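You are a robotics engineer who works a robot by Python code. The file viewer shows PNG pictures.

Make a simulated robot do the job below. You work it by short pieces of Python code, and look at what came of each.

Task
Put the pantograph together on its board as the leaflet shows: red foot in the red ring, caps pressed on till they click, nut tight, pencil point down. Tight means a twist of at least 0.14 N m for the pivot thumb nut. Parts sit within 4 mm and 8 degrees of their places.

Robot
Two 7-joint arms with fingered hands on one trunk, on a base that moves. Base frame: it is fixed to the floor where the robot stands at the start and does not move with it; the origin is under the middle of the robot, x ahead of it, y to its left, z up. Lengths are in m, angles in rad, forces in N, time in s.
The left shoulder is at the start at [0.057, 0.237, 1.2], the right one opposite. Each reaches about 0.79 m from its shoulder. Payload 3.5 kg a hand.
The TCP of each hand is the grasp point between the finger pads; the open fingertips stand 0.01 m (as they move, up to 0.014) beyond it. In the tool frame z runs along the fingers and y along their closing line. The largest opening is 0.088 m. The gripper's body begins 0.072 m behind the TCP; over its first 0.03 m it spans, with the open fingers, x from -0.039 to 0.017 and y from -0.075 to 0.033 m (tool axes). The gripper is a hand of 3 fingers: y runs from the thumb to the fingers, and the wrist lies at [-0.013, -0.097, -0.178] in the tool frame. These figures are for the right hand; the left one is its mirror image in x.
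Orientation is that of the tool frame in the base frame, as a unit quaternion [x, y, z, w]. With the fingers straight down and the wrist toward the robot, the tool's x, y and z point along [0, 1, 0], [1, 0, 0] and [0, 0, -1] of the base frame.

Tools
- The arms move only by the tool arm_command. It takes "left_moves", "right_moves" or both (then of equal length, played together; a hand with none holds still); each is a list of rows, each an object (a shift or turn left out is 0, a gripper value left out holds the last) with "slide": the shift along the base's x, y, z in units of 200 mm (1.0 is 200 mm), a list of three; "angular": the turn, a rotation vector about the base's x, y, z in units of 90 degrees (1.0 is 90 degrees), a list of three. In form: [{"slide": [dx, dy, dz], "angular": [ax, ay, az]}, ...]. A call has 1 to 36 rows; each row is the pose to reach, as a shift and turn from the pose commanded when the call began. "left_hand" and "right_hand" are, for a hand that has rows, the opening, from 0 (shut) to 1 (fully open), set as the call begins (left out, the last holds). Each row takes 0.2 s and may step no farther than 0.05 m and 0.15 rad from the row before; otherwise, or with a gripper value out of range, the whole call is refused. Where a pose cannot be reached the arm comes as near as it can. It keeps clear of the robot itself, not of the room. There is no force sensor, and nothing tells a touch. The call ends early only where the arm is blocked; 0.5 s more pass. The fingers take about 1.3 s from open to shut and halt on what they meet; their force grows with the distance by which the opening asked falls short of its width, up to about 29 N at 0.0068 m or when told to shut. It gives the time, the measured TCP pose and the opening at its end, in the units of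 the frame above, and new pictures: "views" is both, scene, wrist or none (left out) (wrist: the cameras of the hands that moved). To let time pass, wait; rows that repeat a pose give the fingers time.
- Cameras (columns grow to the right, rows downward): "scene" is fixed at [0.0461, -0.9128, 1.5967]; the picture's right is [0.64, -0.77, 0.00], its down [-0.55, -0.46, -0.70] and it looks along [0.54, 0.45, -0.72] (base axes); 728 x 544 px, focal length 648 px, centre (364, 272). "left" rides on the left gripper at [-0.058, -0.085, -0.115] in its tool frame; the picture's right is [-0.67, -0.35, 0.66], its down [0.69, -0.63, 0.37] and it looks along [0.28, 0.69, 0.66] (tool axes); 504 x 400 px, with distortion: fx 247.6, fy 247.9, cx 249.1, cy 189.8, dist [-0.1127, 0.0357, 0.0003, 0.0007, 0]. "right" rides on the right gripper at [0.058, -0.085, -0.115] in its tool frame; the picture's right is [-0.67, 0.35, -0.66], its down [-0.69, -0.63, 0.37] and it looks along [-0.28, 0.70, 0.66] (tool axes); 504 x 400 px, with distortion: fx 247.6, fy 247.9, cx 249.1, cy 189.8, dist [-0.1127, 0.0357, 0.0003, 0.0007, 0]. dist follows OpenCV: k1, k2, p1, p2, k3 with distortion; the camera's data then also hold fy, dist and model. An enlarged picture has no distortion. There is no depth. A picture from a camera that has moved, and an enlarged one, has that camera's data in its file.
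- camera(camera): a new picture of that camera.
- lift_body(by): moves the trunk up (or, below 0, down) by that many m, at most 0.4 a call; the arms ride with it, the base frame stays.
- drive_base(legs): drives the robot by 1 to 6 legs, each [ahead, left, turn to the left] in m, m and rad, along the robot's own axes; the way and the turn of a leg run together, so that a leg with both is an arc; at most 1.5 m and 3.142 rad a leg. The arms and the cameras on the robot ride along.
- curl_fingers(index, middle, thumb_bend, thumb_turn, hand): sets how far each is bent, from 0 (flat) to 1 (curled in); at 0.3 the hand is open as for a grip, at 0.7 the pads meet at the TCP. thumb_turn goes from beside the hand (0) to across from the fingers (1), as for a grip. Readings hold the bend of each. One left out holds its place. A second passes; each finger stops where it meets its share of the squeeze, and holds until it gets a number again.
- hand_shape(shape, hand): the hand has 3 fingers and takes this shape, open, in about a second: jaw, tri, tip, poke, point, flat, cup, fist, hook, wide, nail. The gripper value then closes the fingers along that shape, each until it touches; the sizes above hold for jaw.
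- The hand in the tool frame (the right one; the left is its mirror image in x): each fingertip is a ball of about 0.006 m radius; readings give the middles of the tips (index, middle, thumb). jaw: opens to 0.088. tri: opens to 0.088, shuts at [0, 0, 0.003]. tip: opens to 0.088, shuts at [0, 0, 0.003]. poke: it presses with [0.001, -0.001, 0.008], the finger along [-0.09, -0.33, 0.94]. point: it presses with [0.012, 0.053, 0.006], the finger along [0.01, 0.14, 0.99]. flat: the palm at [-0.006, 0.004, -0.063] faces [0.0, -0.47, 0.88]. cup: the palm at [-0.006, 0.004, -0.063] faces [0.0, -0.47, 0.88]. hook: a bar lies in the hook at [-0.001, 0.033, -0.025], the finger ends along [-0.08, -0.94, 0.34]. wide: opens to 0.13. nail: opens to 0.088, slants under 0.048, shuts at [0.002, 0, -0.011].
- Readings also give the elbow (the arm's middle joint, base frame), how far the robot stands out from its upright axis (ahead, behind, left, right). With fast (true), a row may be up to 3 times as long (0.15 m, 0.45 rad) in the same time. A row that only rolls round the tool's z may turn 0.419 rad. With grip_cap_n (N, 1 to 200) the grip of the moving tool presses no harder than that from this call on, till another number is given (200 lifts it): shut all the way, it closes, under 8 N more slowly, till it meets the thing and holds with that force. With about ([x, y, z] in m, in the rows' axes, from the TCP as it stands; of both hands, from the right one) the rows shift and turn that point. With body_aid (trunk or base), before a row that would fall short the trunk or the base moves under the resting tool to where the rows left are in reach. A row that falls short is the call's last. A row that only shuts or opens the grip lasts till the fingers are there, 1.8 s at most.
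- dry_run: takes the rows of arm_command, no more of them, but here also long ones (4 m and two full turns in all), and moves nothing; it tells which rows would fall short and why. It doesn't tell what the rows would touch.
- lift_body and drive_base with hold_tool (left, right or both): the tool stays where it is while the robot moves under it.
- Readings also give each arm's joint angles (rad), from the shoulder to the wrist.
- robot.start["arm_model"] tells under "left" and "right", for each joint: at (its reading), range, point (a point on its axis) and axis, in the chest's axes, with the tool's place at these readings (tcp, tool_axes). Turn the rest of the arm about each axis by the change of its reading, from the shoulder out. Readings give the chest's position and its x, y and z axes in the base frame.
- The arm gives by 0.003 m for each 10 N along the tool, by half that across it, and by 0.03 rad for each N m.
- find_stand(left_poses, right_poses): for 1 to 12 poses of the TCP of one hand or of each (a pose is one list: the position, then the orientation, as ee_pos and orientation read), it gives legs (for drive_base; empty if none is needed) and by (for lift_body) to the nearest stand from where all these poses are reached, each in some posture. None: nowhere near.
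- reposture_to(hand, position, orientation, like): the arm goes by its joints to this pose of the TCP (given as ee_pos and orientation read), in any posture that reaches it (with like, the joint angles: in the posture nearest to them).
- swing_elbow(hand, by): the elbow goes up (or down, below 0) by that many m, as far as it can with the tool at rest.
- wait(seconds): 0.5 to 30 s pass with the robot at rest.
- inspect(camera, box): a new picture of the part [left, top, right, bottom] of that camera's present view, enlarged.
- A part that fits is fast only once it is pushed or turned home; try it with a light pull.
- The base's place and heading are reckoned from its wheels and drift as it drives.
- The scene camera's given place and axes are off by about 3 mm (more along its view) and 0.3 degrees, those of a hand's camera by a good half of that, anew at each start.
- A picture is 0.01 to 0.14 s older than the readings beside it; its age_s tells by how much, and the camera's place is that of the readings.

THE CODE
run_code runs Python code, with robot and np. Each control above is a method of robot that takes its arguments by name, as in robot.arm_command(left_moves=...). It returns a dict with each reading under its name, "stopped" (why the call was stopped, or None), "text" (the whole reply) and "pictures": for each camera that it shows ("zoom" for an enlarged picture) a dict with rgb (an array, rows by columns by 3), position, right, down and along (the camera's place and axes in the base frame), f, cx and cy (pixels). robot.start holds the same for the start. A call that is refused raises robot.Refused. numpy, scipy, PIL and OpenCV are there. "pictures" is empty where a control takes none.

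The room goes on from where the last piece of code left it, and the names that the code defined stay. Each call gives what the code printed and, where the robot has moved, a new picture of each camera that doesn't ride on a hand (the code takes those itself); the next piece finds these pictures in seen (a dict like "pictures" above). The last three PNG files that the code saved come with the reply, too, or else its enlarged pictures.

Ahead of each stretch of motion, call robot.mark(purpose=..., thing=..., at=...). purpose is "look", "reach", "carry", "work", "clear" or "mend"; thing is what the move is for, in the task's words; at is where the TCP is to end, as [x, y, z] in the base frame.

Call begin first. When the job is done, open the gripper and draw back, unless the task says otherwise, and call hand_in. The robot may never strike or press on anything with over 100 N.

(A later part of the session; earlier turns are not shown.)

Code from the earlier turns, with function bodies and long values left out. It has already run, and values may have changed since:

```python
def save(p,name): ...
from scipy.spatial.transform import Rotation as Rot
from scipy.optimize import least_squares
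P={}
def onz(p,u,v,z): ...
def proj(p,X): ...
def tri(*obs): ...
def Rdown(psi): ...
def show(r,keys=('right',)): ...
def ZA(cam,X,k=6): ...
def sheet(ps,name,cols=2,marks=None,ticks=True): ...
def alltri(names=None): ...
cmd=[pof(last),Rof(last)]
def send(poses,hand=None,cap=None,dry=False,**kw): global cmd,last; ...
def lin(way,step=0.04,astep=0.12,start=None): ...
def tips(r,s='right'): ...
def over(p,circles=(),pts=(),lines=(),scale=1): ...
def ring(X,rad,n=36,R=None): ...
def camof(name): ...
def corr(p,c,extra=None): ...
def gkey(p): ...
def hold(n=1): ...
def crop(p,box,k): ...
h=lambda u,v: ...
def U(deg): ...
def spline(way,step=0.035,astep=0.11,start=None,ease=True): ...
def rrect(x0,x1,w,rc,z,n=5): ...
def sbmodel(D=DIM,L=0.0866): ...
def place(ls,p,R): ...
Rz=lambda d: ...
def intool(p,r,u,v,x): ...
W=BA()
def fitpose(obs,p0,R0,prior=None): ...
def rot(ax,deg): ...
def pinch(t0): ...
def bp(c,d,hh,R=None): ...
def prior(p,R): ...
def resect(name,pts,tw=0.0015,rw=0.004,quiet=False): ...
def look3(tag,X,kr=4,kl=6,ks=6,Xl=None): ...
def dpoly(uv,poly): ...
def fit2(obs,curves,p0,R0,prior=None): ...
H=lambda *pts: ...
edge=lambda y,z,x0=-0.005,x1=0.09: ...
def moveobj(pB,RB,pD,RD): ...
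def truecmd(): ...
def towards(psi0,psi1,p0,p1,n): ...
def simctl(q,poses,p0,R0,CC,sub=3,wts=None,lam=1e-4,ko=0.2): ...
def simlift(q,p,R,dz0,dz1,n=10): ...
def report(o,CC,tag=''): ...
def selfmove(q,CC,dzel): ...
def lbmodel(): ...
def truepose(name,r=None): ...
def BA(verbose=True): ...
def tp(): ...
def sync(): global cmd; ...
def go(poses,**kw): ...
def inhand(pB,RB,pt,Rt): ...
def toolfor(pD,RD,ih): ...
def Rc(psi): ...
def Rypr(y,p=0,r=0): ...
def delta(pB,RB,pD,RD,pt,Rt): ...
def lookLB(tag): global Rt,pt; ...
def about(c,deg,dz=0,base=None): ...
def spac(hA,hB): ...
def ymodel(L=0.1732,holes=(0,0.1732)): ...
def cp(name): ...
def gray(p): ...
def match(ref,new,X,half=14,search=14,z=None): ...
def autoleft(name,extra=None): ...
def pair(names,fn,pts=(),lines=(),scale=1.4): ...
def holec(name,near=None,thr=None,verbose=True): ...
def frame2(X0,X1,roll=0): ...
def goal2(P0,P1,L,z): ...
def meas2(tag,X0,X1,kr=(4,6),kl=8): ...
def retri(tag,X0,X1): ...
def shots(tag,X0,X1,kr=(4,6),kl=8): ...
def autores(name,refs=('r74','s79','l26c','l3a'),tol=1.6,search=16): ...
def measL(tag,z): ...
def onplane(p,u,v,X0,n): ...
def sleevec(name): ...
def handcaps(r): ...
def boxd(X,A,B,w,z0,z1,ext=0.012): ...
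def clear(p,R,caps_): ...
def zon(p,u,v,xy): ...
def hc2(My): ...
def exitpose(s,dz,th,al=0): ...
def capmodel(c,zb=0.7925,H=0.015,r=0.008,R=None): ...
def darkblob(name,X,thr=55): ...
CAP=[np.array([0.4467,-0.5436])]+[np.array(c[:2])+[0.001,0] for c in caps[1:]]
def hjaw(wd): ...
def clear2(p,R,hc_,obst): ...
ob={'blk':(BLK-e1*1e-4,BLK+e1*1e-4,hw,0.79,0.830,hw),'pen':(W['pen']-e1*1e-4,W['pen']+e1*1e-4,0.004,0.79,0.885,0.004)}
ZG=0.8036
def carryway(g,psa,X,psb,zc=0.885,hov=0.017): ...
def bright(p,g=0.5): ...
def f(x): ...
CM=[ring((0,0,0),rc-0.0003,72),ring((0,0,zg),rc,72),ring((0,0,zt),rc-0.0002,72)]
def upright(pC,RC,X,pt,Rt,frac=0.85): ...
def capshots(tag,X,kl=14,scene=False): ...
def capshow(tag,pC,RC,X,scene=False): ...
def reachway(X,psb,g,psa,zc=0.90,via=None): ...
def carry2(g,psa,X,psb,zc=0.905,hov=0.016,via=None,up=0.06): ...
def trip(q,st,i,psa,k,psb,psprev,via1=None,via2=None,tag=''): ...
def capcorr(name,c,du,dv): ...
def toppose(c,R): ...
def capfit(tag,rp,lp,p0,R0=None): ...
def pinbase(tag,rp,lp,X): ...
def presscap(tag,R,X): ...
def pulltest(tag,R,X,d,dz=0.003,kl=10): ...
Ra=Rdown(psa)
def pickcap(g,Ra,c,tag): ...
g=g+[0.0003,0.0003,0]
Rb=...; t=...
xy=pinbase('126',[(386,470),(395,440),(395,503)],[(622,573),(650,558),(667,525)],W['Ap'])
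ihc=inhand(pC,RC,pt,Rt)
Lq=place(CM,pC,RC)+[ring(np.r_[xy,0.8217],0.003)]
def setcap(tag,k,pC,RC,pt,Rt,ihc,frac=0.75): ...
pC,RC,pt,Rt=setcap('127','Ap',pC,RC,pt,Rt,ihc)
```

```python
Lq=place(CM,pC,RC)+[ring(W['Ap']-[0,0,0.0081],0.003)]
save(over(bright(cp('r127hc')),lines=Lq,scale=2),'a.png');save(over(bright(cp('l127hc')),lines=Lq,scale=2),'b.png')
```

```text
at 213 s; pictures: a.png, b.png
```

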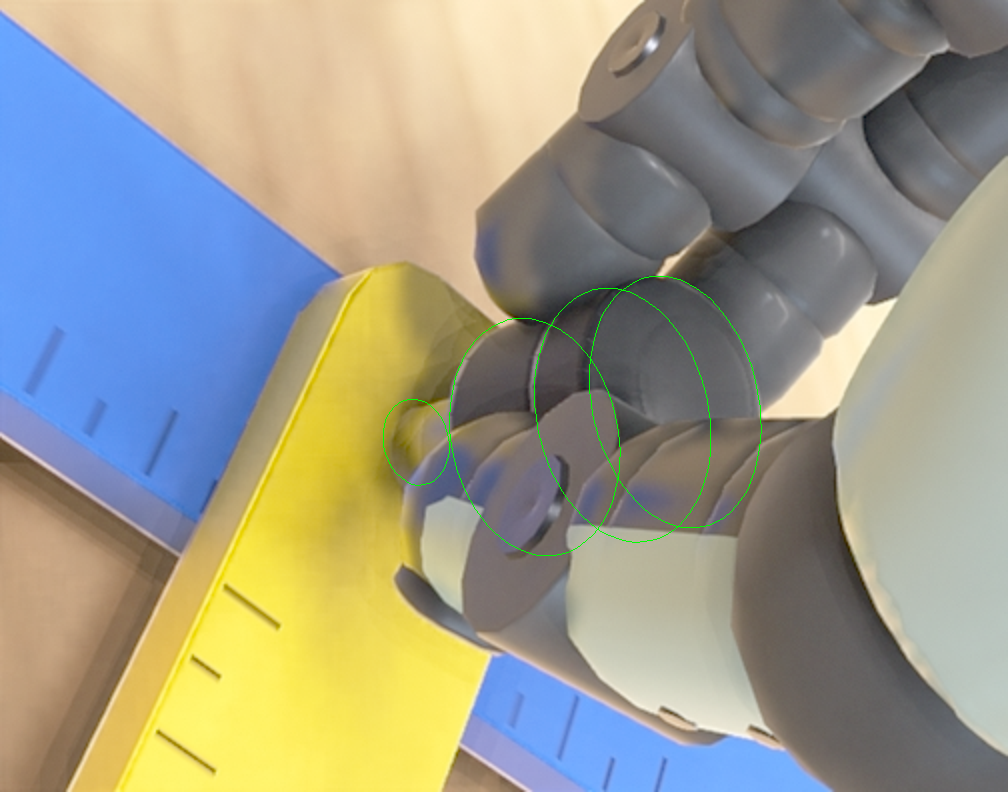

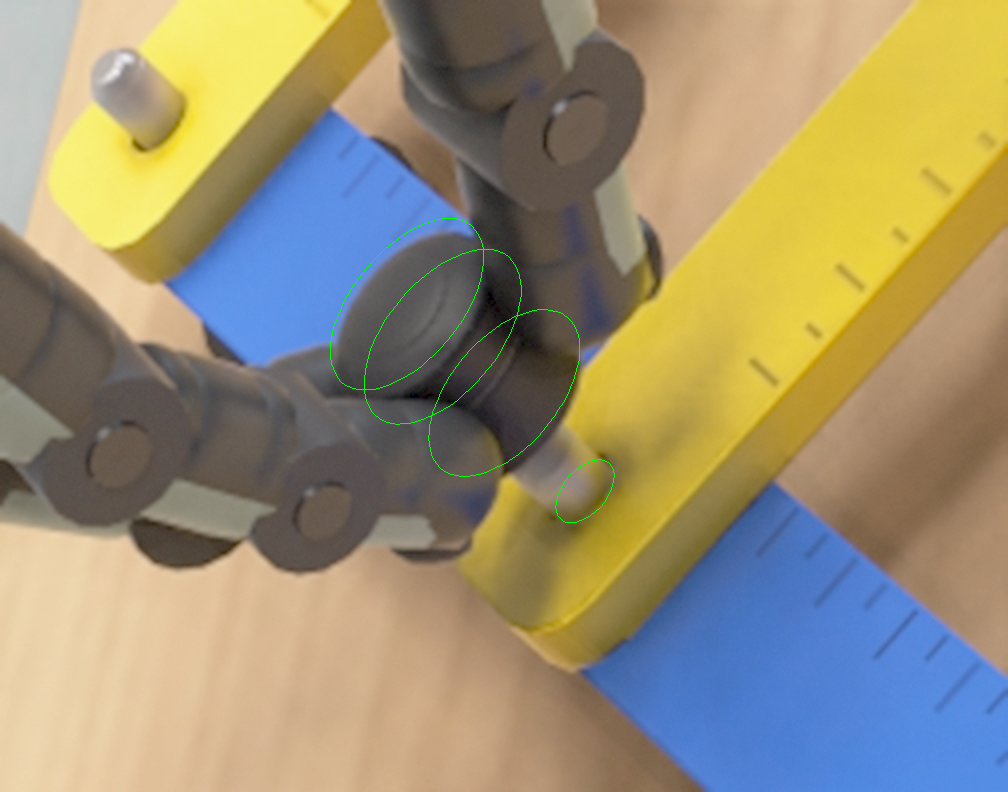

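```python
def refine(tag,lm,lp,pC,RC):
    pr=cp('r'+tag+'c'); pl=cp('l'+tag+'c')
    def f(x):
        q=dict(pr,position=pr['position']+x); res=[proj(q,X_)-np.array(h(*uv)) for X_,uv in lm]
        for i in range(3):
            rg=proj(pl,pC+x+CM[i]@RC.T); res.append([dpoly(np.array(uv),rg) for uv in H(*lp[i])])
        res.append(x/0.001); return np.concatenate(res)
    s=least_squares(f,np.zeros(3),x_scale=1e-3); print('shift mm',s.x*1000,s.fun.round(1)); return s.x
p6=cp('r126c'); LM=[onz(p6,*h(268,652),0.8217),onz(p6,*h(206,703),0.8217),onz(p6,*h(137,505),0.8157),onz(p6,*h(210,613),0.8217)]
dx=refine('127h',list(zip(LM,[(279,628),(219,676),(148,473),(225,586)])),[[(579,375),(565,420),(530,460)],[(513,350),(495,380),(470,405)],[(450,231),(405,245),(360,290),(337,345),(485,275),(470,325),(435,372)]],pC,RC)
e=pC+dx-W['Ap']; print('off',e*1000)
if np.linalg.norm(e[:2])<0.002:
    c0=cmd[0].copy(); sh=-np.r_[e[:2],0]; D=e[2]+0.0056
    go([(c0+sh+[0,0,-z*D],cmd[1]) for z in (0.15,0.45,0.75,1)])
    pt,Rt=capshots('128',W['Ap']); pC,RC=pt+Rt@ihc[0],Rt@ihc[1]; print('pred',pC); capshow('128',pC,RC,W['Ap'])
```

```text
shift mm [-0.1579  1.0517 -0.3616] [-0.4 -0.5 -0.   0.3 -0.8  0.7 -0.6  0.2 -1.8  0.4  0.1  0.4  0.9  0.3 -0.5  1.3  1.1 -0.2 -1.5 -0.3  1.  -0.2  1.1 -0.4]
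off [-0.71   -0.5824  3.6884]
t 214.4 stopped None
right [ 0.6963 -0.1877  0.8327] psi 24.73 zaxis [ 0.0505 -0.0656 -0.9966] w 0.0068 q [ 1.47  0.44 -1.57  1.38  1.05 -1.05  1.43] elbow [0.4916, -0.4748, 1.1143]
  err mm [-0.8 -0.2 -0.2] deg [-0.13  0.3  -0.32]
  true [ 0.6987 -0.1892  0.8336] err mm [ 1.6 -1.7  0.7] deg [-0.07  0.36 -0.26] tips [[0.0046, 0.0078, 0.0033], [-0.0087, 0.0118, 0.0033], [-0.0005, -0.0098, 0.0029]]
left resected {'stPV': np.float64(0.1), 'stMU': np.float64(0.2), 'stMV': np.float64(0.2), 'pd': np.float64(0.2), 'pc': np.float64(0.1)}
autores failed
pred [ 0.7021 -0.1924  0.8233]
at 214 s; pictures: scene, a.png, b.png
```

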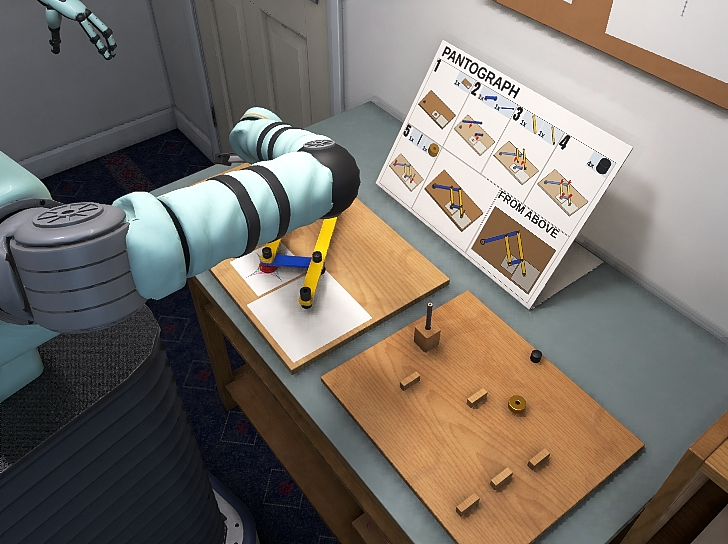

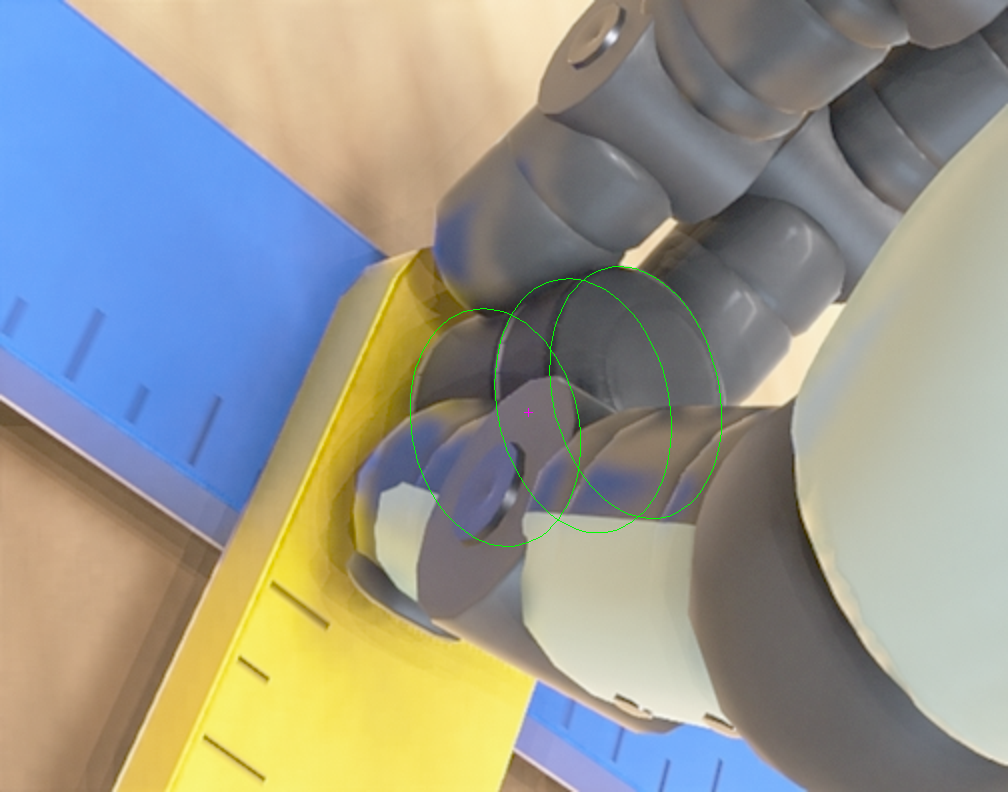

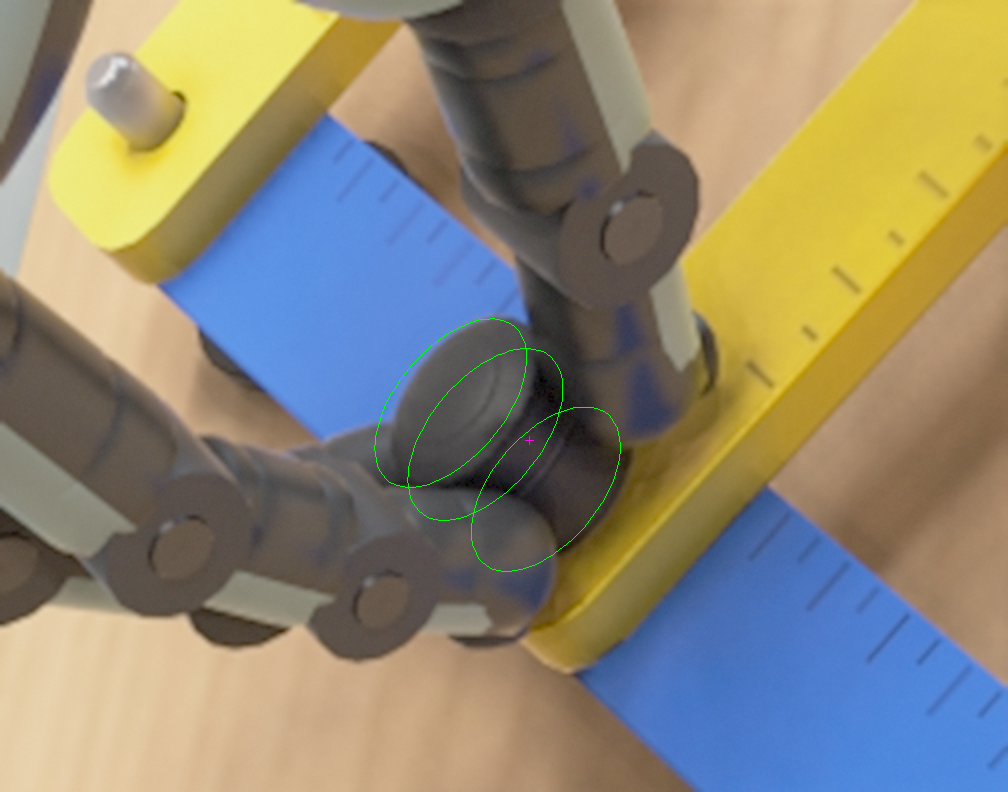

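```python
def letgo_rise(tag,xy,R,name):
    r=go(hold(1),hand=0.28)
    if r['right_grip_width']>0.019:
        pq=toppose(np.array(xy),R)+[0.0003,0,0]
        robot.mark(purpose='work',thing=name,at=[float(pq[0]),float(pq[1]),0.844])
        go([((cmd[0]+pq+[0,0,0.8495])/2,Rot.from_matrix([cmd[1],R]).mean().as_matrix()),(pq+[0,0,0.8495],R)])
        X=np.r_[xy,0.8298]; pt,Rt=capshots(tag,X); pC=np.r_[xy,0.8233]; print('cap in tool',Rt.T@(pC-pt)); capshow(tag,pC,np.eye(3),X); return pt,Rt
pt,Rt=letgo_rise('129',[0.6996,-0.1908],Rb,'third cap')
```

```text
t 215.7 stopped None
right [ 0.6967 -0.1874  0.8331] psi 24.73 zaxis [ 0.0505 -0.0656 -0.9966] w 0.0216 q [ 1.47  0.44 -1.57  1.37  1.05 -1.05  1.43] elbow [0.4916, -0.4748, 1.1143]
  err mm [-0.4  0.1  0.2] deg [-0.13  0.3  -0.32]
  true [ 0.6991 -0.1889  0.8339] err mm [ 2.  -1.4  1. ] deg [-0.08  0.32 -0.25] tips [[0.0049, 0.0189, 0.0043], [-0.0105, 0.0197, 0.0038], [-0.0005, -0.0187, 0.0027]]
t 216.5 stopped None
right [ 0.6986 -0.1893  0.8494] psi 25.32 zaxis [-0.0038 -0.0023 -1.    ] w 0.0216 q [ 1.48  0.49 -1.53  1.38  1.15 -1.    1.34] elbow [0.4942, -0.4852, 1.1218]
  err mm [-0.2 -0.2 -0.1] deg [-0.13  0.22  0.32]
  true [ 0.701  -0.1889  0.8508] err mm [2.2 0.3 1.3] deg [-0.06  0.34  0.26] tips [[0.0049, 0.0189, 0.0043], [-0.0105, 0.0197, 0.0038], [-0.0005, -0.0187, 0.0027]]
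left resected {'stMU': np.float64(0.1), 'stMV': np.float64(0.1), 'pd': np.float64(0.3), 'pc': np.float64(0.3)}
autores failed
cap in tool [-0.0012 -0.0019  0.0275]
at 217 s; pictures: scene, a.png, b.png
```

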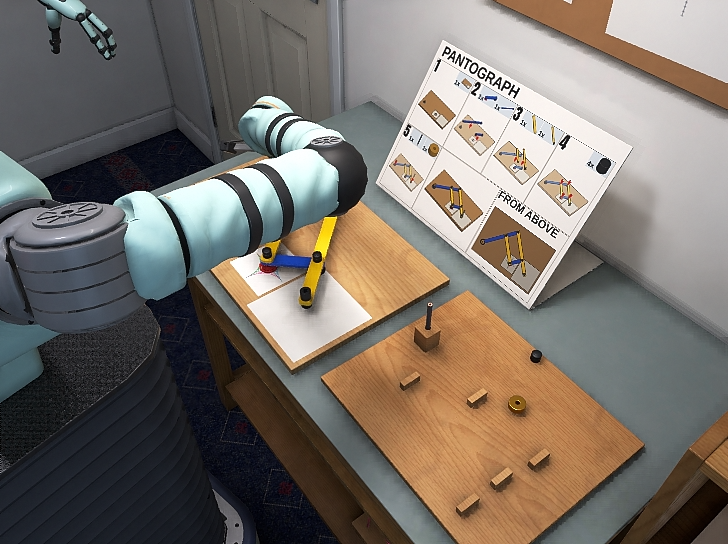

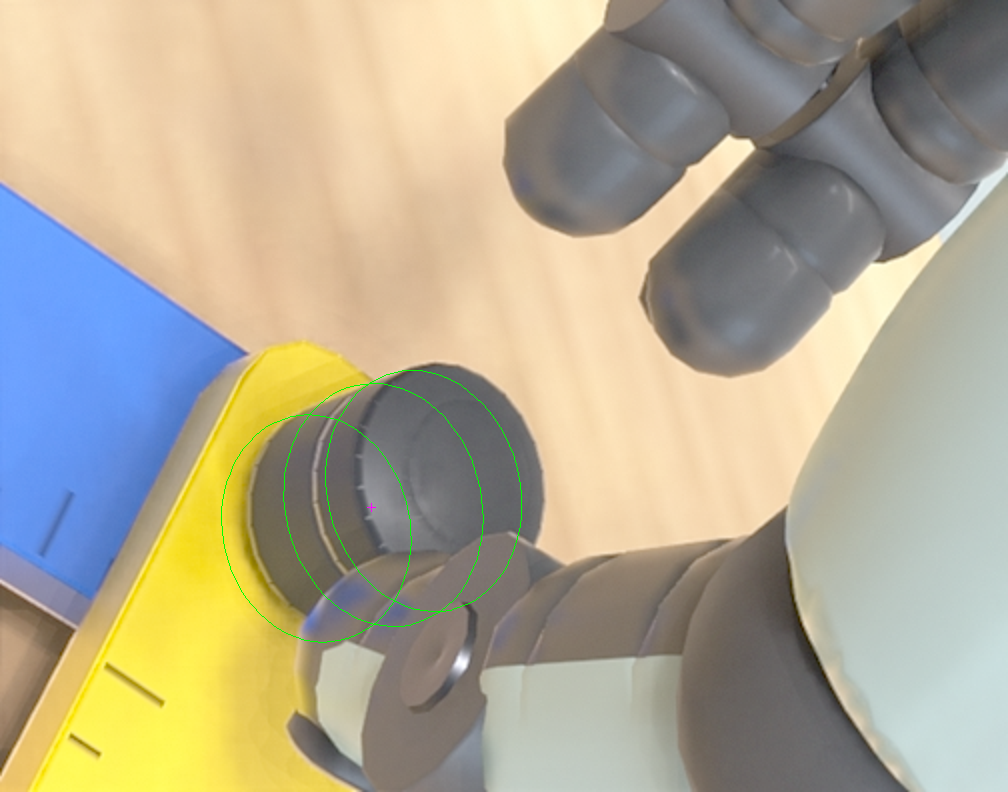

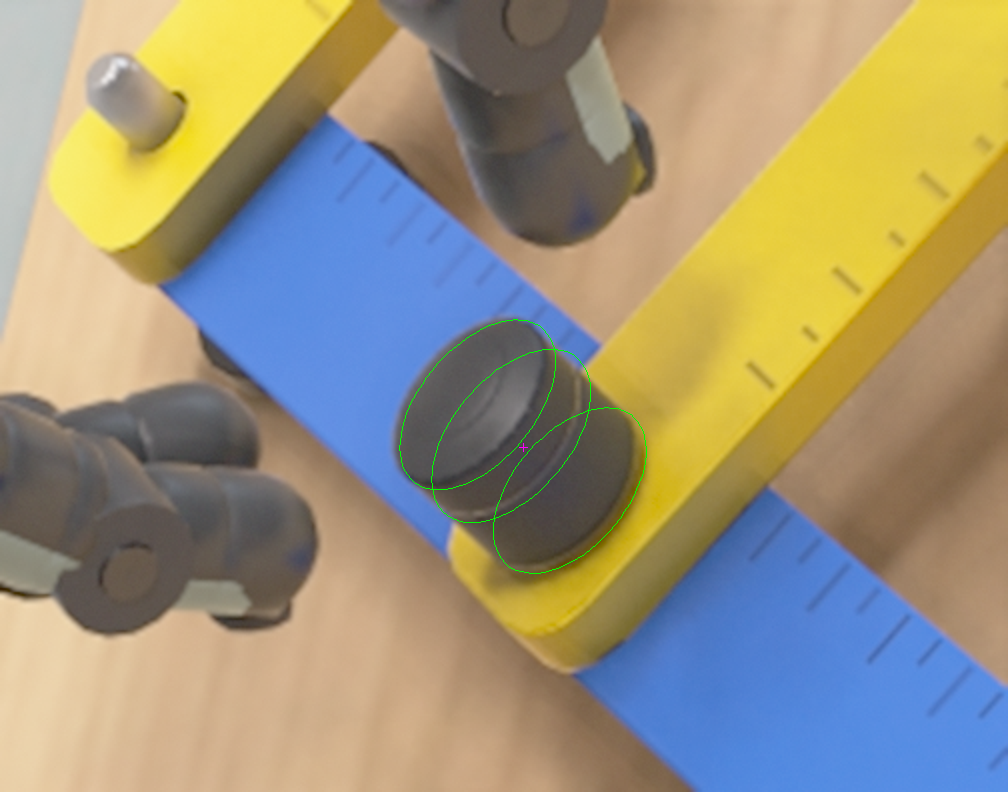

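```python
pt,Rt=presscap('130',Rb,W['Ap']); pC=np.array([0.6997,-0.1909,0.822])
a=[over(bright(cp(n)),lines=place(CM,pC,np.eye(3))) for n in ('r130c','l130c')]
pq=np.r_[cmd[0][:2],0]
r=go([(pq+[0,0,z],Rb) for z in (0.846,0.848,0.847,0.840,0.8330)],hand=0.29,cap=6)
pt,Rt=capshots('131',W['Ap']); print('cap in tool',Rt.T@(pC-pt)); capshow('131',pC,np.eye(3),W['Ap']); sheet(a,'c.png')
```

```text
t 217.8 stopped None
right [ 0.6986 -0.1894  0.8492] psi 25.16 zaxis [-0.0038 -0.0023 -1.    ] w 0.0 q [ 1.48  0.49 -1.53  1.38  1.15 -1.    1.34] elbow [0.4952, -0.4848, 1.122]
  err mm [-0.2 -0.3 -0.3] deg [-0.13  0.22  0.16]
  true [ 0.7011 -0.189   0.8506] err mm [2.3 0.1 1.1] deg [-0.08  0.34  0.22] tips [[0.0072, -0.0011, 0.0009], [-0.0089, 0.0021, 0.0019], [0.0, 0.0046, 0.0001]]
t 219.3 stopped None
right [ 0.6977 -0.1898  0.8415] psi 25.32 zaxis [-0.0028 -0.0006 -1.    ] w 0.0 q [ 1.46  0.48 -1.53  1.37  1.13 -0.98  1.34] elbow [0.4906, -0.4832, 1.1186]
  err mm [-1.1 -0.7  4.7] deg [-0.04  0.16  0.32]
  true [ 0.6983 -0.1896  0.8426] err mm [-0.5 -0.5  5.8] deg [-0.05  0.14  0.32] tips [[0.005, -0.005, -0.0009], [-0.0088, -0.0036, -0.0013], [-0.0027, 0.0098, -0.0028]]
left resected {'stMU': np.float64(0.5), 'stMV': np.float64(0.3), 'pd': np.float64(0.1), 'pc': np.float64(0.4)}
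autores failed
give mm 5.777045152914995
t 220.8 stopped None
right [ 0.6977 -0.1886  0.8401] psi 25.32 zaxis [-0.0028 -0.0006 -1.    ] w 0.0113 q [ 1.45  0.48 -1.53  1.37  1.12 -0.98  1.34] elbow [0.4899, -0.4864, 1.1122]
  err mm [-1.1  0.5  7.1] deg [-0.04  0.16  0.32]
  true [ 0.6976 -0.1876  0.8386] err mm [-1.2  1.5  5.6] deg [-0.01  0.3   0.3 ] tips [[0.0047, -0.0006, -0.0024], [-0.0089, -0.0008, -0.0038], [0.0009, 0.0086, -0.0055]]
left resected {'stMU': np.float64(0.4), 'stMV': np.float64(0.1), 'pd': np.float64(0.0), 'pc': np.float64(0.6)}
autores failed
cap in tool [-0.004   0.0006  0.0165]
c.png tile 504 396
at 222 s; pictures: scene, a.png, b.png, c.png
```

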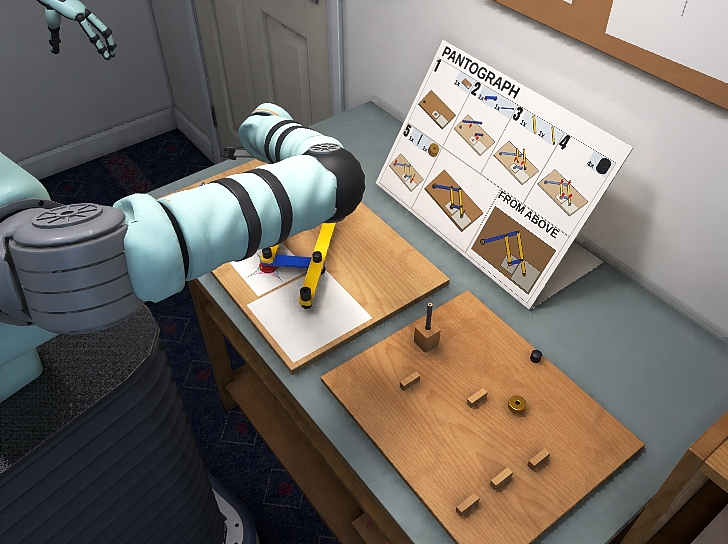

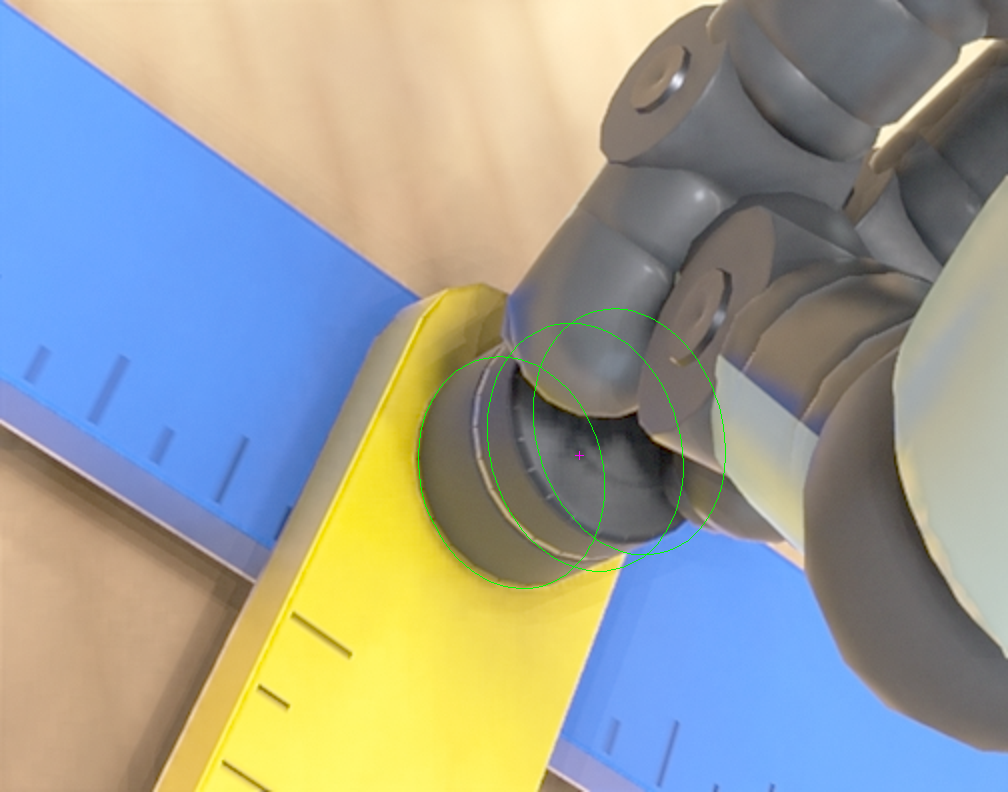

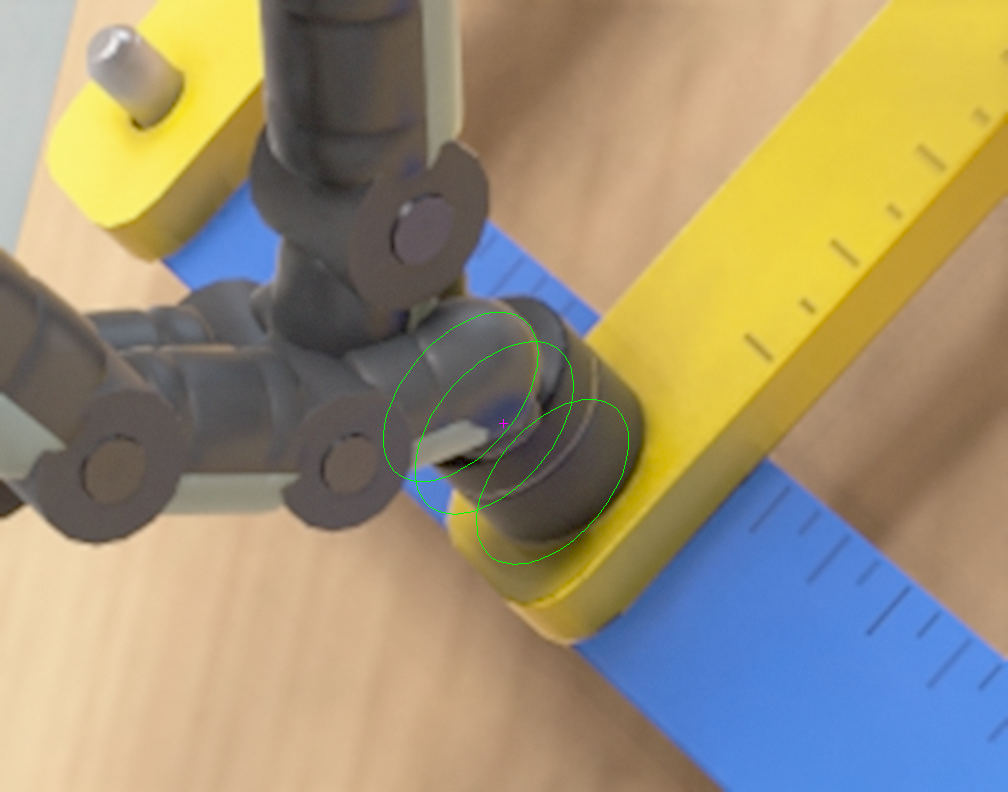

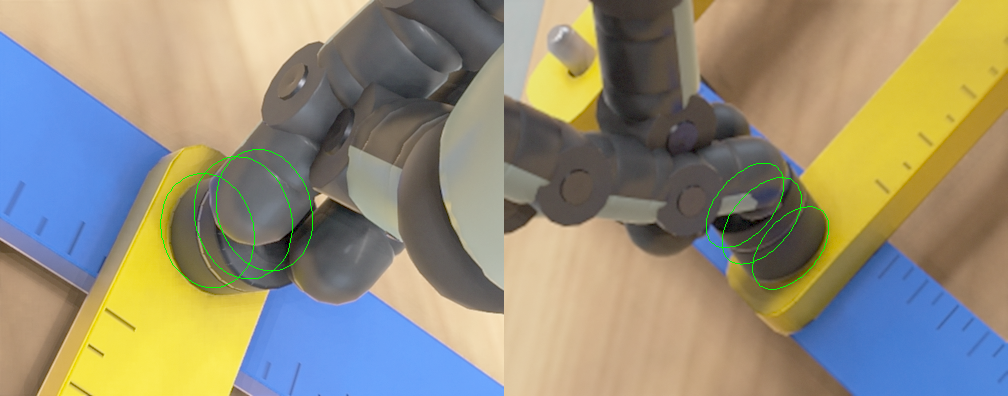

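```python
robot.mark(purpose='mend',thing='third cap',at=[float(pq[0]),float(pq[1]),0.851])
r=go([(pq+[0,0,0.843],Rb),(pq+[0,0,0.851],Rb)])
r=go(hold(1),hand=0.35,cap=200)
pt,Rt=capshots('132',W['Ap']); print('cap in tool',Rt.T@(pC-pt)); capshow('132',pC,np.eye(3),W['Ap'])
```

```text
t 223.3 stopped None
right [ 0.6977 -0.1902  0.8514] psi 25.16 zaxis [-0.0055 -0.0012 -1.    ] w 0.0113 q [ 1.47  0.49 -1.52  1.4   1.15 -1.01  1.34] elbow [0.491, -0.4883, 1.1232]
  err mm [-1.1 -1.1  0.4] deg [-0.07  0.32  0.16]
  true [ 0.6982 -0.1905  0.8521] err mm [-0.5 -1.4  1.1] deg [-0.12  0.26  0.26] tips [[0.0047, -0.0006, -0.0024], [-0.0089, -0.0008, -0.0038], [0.0009, 0.0086, -0.0055]]
t 225.0 stopped None
right [ 0.6979 -0.1901  0.8509] psi 25.16 zaxis [-0.0066 -0.0029 -1.    ] w 0.0289 q [ 1.47  0.49 -1.52  1.4   1.15 -1.01  1.34] elbow [0.491, -0.4883, 1.1232]
  err mm [-0.9 -1.  -0.1] deg [-0.17  0.38  0.16]
  true [ 0.6981 -0.1904  0.852 ] err mm [-0.6 -1.3  1. ] deg [-0.12  0.26  0.27] tips [[0.005, 0.0214, 0.0029], [-0.0094, 0.0211, 0.0027], [-0.0001, -0.0224, 0.0035]]
left resected {'stMU': np.float64(0.1), 'stMV': np.float64(0.2), 'pd': np.float64(0.3), 'pc': np.float64(0.3)}
autores failed
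cap in tool [-0.0011  0.0013  0.03  ]
at 225 s; pictures: scene, a.png, b.png
```

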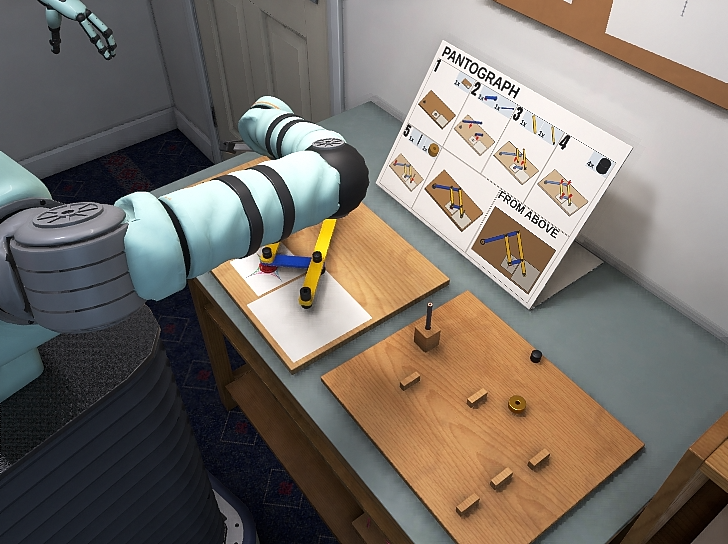

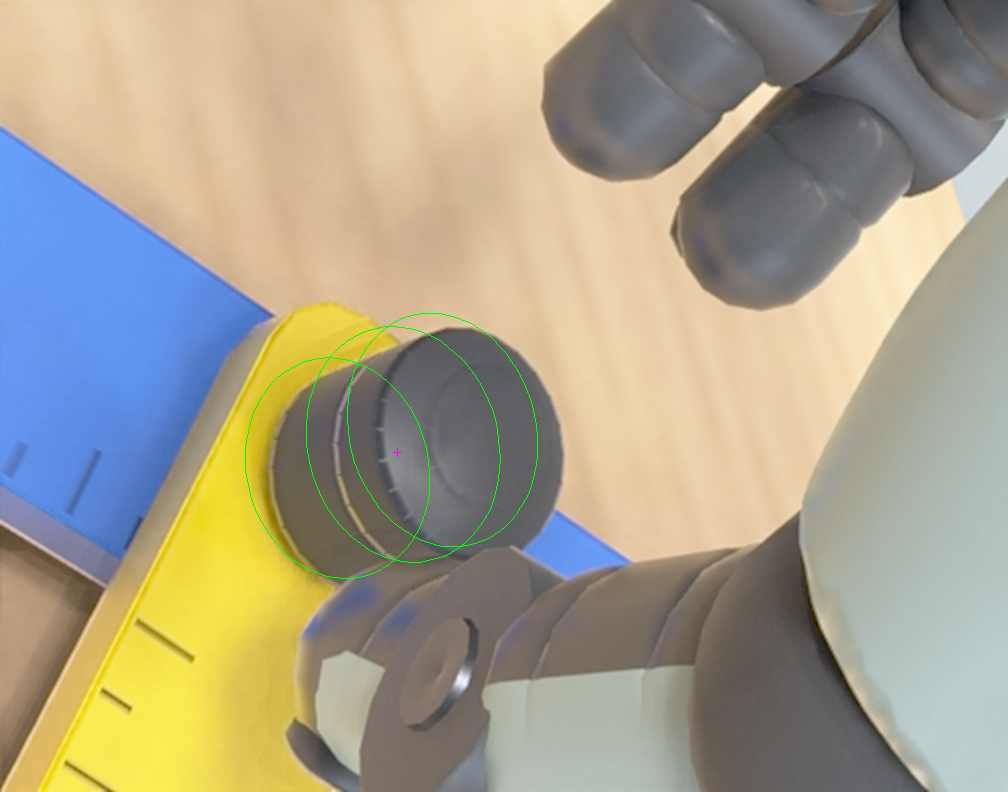

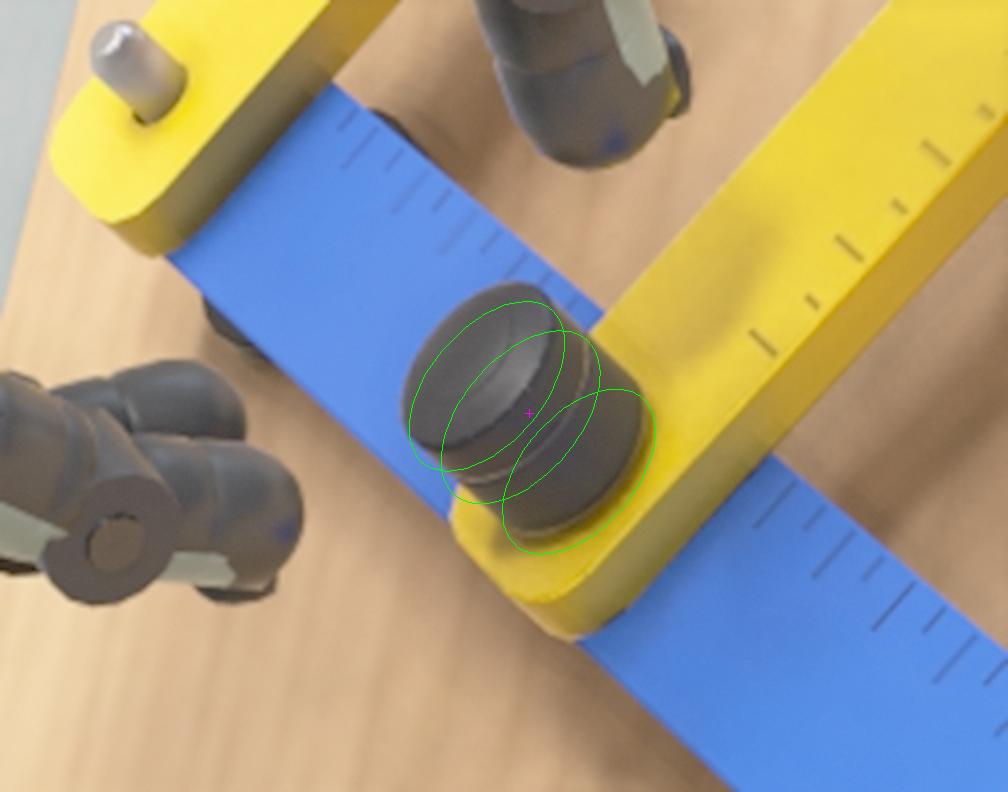

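```python
pC,RC=capfit('132',[[(270,470),(280,420),(305,388),(285,535),(320,575)],[(336,450),(343,400),(362,368),(350,510),(385,553)],[(383,440),(388,380),(410,345),(460,327),(520,355),(555,410),(563,470),(545,528),(400,505),(440,548)]],
   [[(641,420),(622,475),(585,515),(540,535)],[(587,360),(570,410),(530,458),(485,480)],[(520,283),(470,300),(425,345),(403,400),(415,440),(550,325),(535,375),(495,422),(450,445)]],pC)
print('tilt',np.degrees(RC[:2,2]),'in tool',Rt.T@(pC-pt))
r=robot.hand_shape(shape='poke',hand='right'); last=r; show(r); print(r['right_fingertips'],r['right_bend'])
pt,Rt=capshots('133',W['Ap']); capshow('133',pC,RC,W['Ap']); print(pt,Rt.T@(pC-pt))
```

```text
res [-0.5 -0.2 -0.6 -0.1 -0.5 -0.6 -0.2 -0.5 -0.4 -1.5 -2.1  0.1  1.1  0.7  0.3  0.7  0.5  0.5 -1.1 -1.2 -0.4  1.2  1.1 -0.   1.3  1.3  1.2 -0.8  0.5
 -0.7 -1.2 -2.6 -3.7  0.9  1.2  0.2 -1.7]
pose [ 0.7001 -0.1924  0.823 ] yaw,pitch,roll [-1.62  1.51  1.47]
tilt [ 1.4698 -1.5086] in tool [-0.0027  0.0011  0.029 ]
t 226.6 stopped None
right [ 0.6984 -0.1906  0.851 ] psi 25.16 zaxis [-0.0038 -0.0023 -1.    ] w 0.0002 q [ 1.47  0.49 -1.52  1.4   1.15 -1.01  1.34] elbow [0.491, -0.4883, 1.1232]
[[0.0006, 0.0064, 0.0038], [-0.007, -0.0029, -0.0385], [0.0084, 0.0016, -0.0312]] [0.67, 0.92, 1.0, 0.95]
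left resected {'stMU': np.float64(0.1), 'stMV': np.float64(0.3), 'pd': np.float64(0.3), 'pc': np.float64(0.3)}
autores failed
[ 0.698  -0.1904  0.852 ] [-0.0026  0.0012  0.029 ]
at 227 s; pictures: scene, a.png, b.png
```

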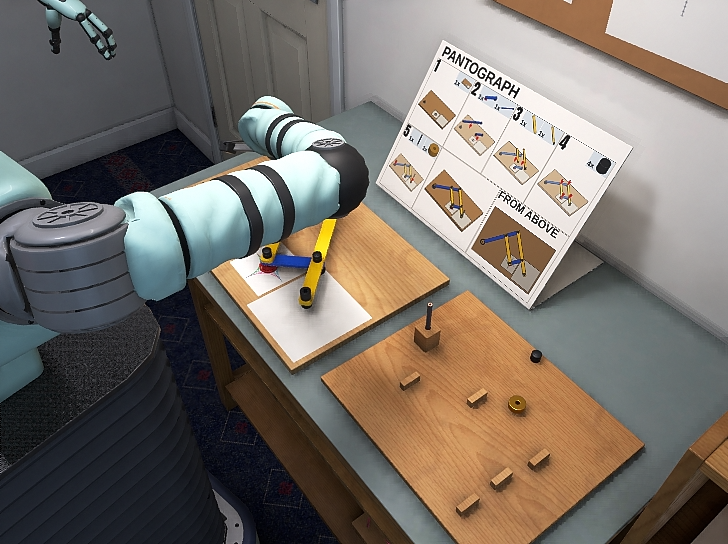

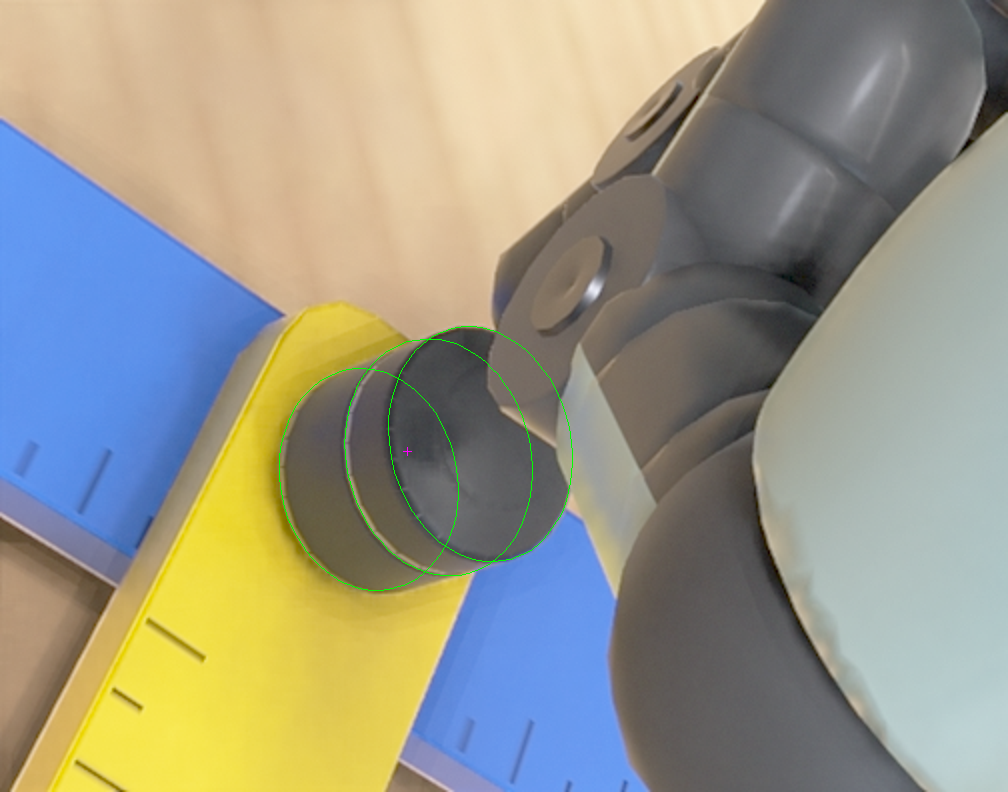

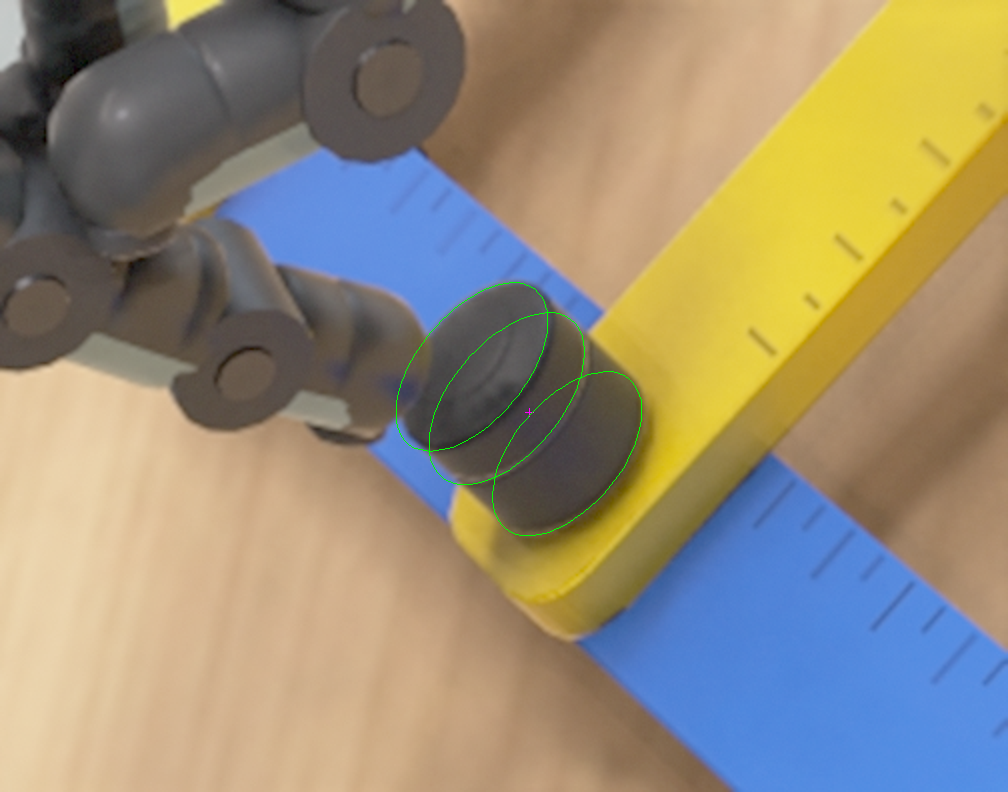

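```python
d=Rt@(Rt.T@(pC-pt)-np.array([0.0006,0.0055,0])); pk=np.r_[(cmd[0]+d)[:2],0]
robot.mark(purpose='work',thing='third cap',at=[float(pk[0]),float(pk[1]),0.844])
r=go([(pk+[0,0,z],Rb) for z in (0.8485,0.8455,0.8425,0.8395,0.837)])
pt,Rt=capshots('134',W['Ap']); capshow('134',pC,RC,W['Ap']); print(pt,Rt.T@(pC-pt))
```

```text
t 228.1 stopped None
right [ 0.6985 -0.1944  0.8446] psi 25.16 zaxis [-0.0017  0.0011 -1.    ] w 0.0002 q [ 1.46  0.49 -1.54  1.38  1.12 -0.97  1.34] elbow [0.4903, -0.489, 1.1187]
  err mm [ 2.3 -0.5  7.6] deg [0.06 0.1  0.16]
  true [ 0.6981 -0.1938  0.8445] err mm [1.9 0.1 7.5] deg [0.14 0.08 0.12] tips [[0.002, -0.0032, 0.0016], [-0.0068, -0.0025, -0.0396], [0.0052, -0.003, -0.0342]]
left resected {'stMU': np.float64(0.1), 'stMV': np.float64(0.5), 'pd': np.float64(0.5), 'pc': np.float64(0.5)}
autores failed
[ 0.6981 -0.1938  0.8445] [0.0003 0.0025 0.0216]
at 228 s; pictures: scene, a.png, b.png
```

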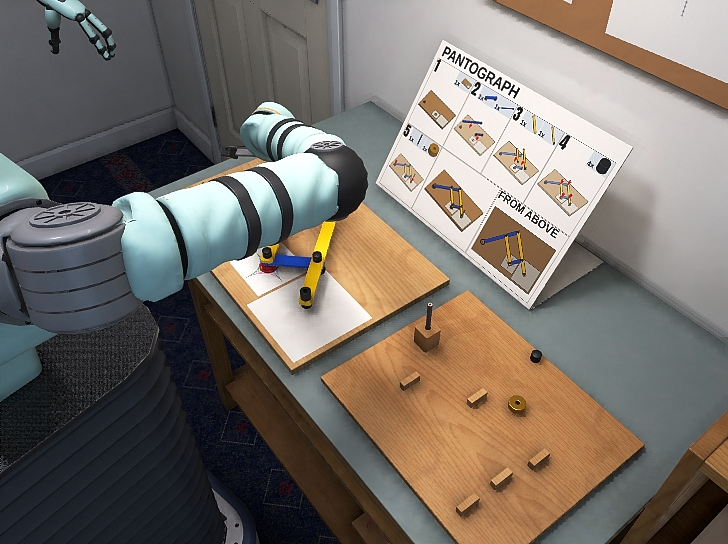

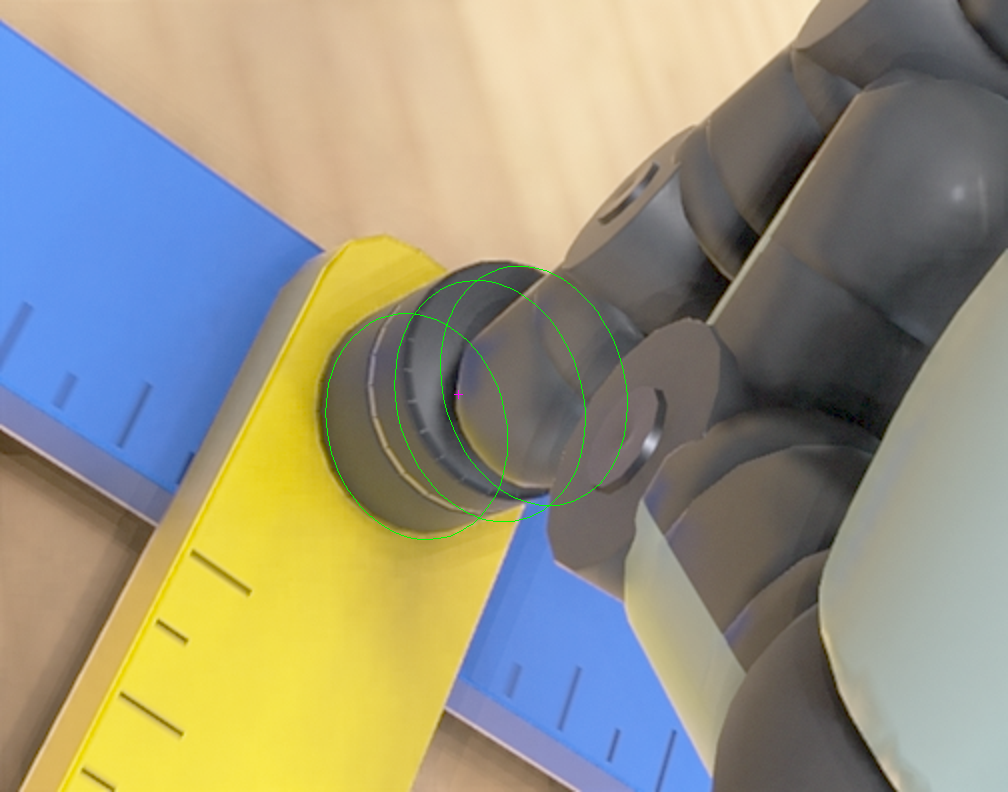

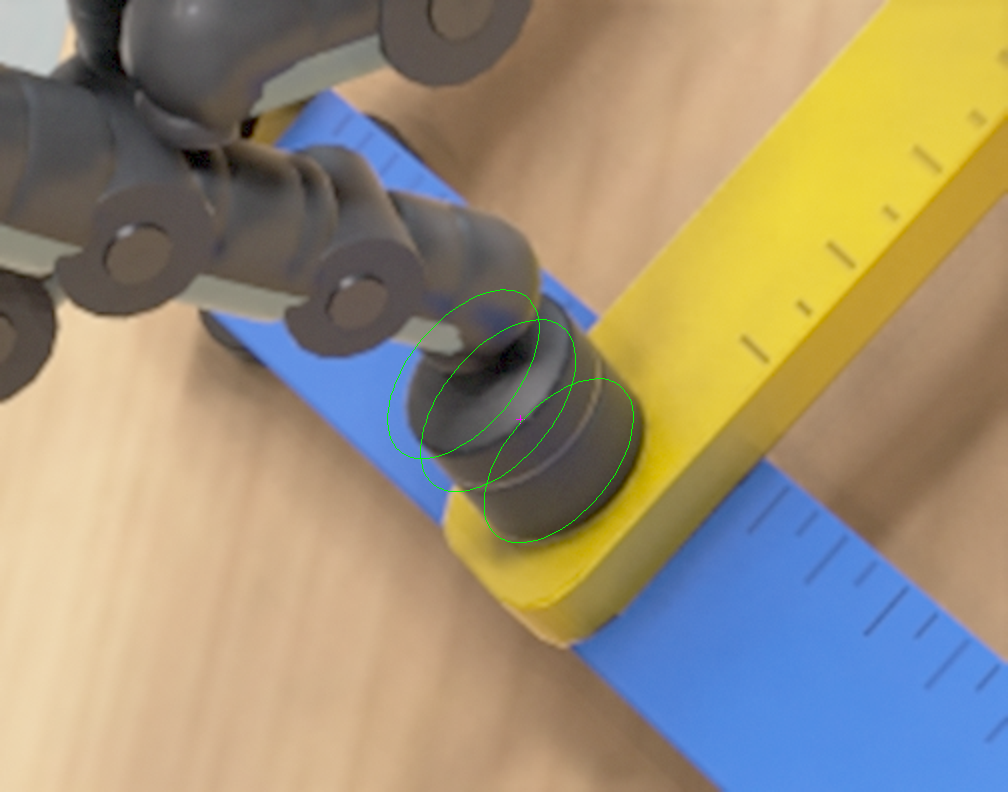

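```python
c0=cmd[0].copy(); sh=Rb@[-0.002,0.005,0]
r=go([(c0+sh*0.5,Rb),(c0+sh+[0,0,-0.001],Rb)])
pt,Rt=capshots('135',W['Ap']); capshow('135',pC,RC,W['Ap']); print(pt,Rt.T@(pC-pt))
```

```text
t 228.9 stopped None
right [ 0.6998 -0.1926  0.8443] psi 25.32 zaxis [-0.0061  0.0015 -1.    ] w 0.0002 q [ 1.46  0.48 -1.54  1.36  1.14 -0.96  1.32] elbow [0.4889, -0.4828, 1.1211]
  err mm [-1.7  1.   8.3] deg [0.09 0.35 0.32]
  true [ 0.6999 -0.1945  0.843 ] err mm [-1.7 -0.9  7. ] deg [0.18 0.31 0.36] tips [[0.003, -0.0036, 0.0013], [-0.0068, -0.0025, -0.0396], [0.0052, -0.003, -0.0342]]
left resected {'stMU': np.float64(0.3), 'stMV': np.float64(0.1), 'pd': np.float64(0.3), 'pc': np.float64(0.5)}
autores failed
[ 0.6999 -0.1945  0.843 ] [0.0017 0.0012 0.0201]
at 229 s; pictures: scene, a.png, b.png
```

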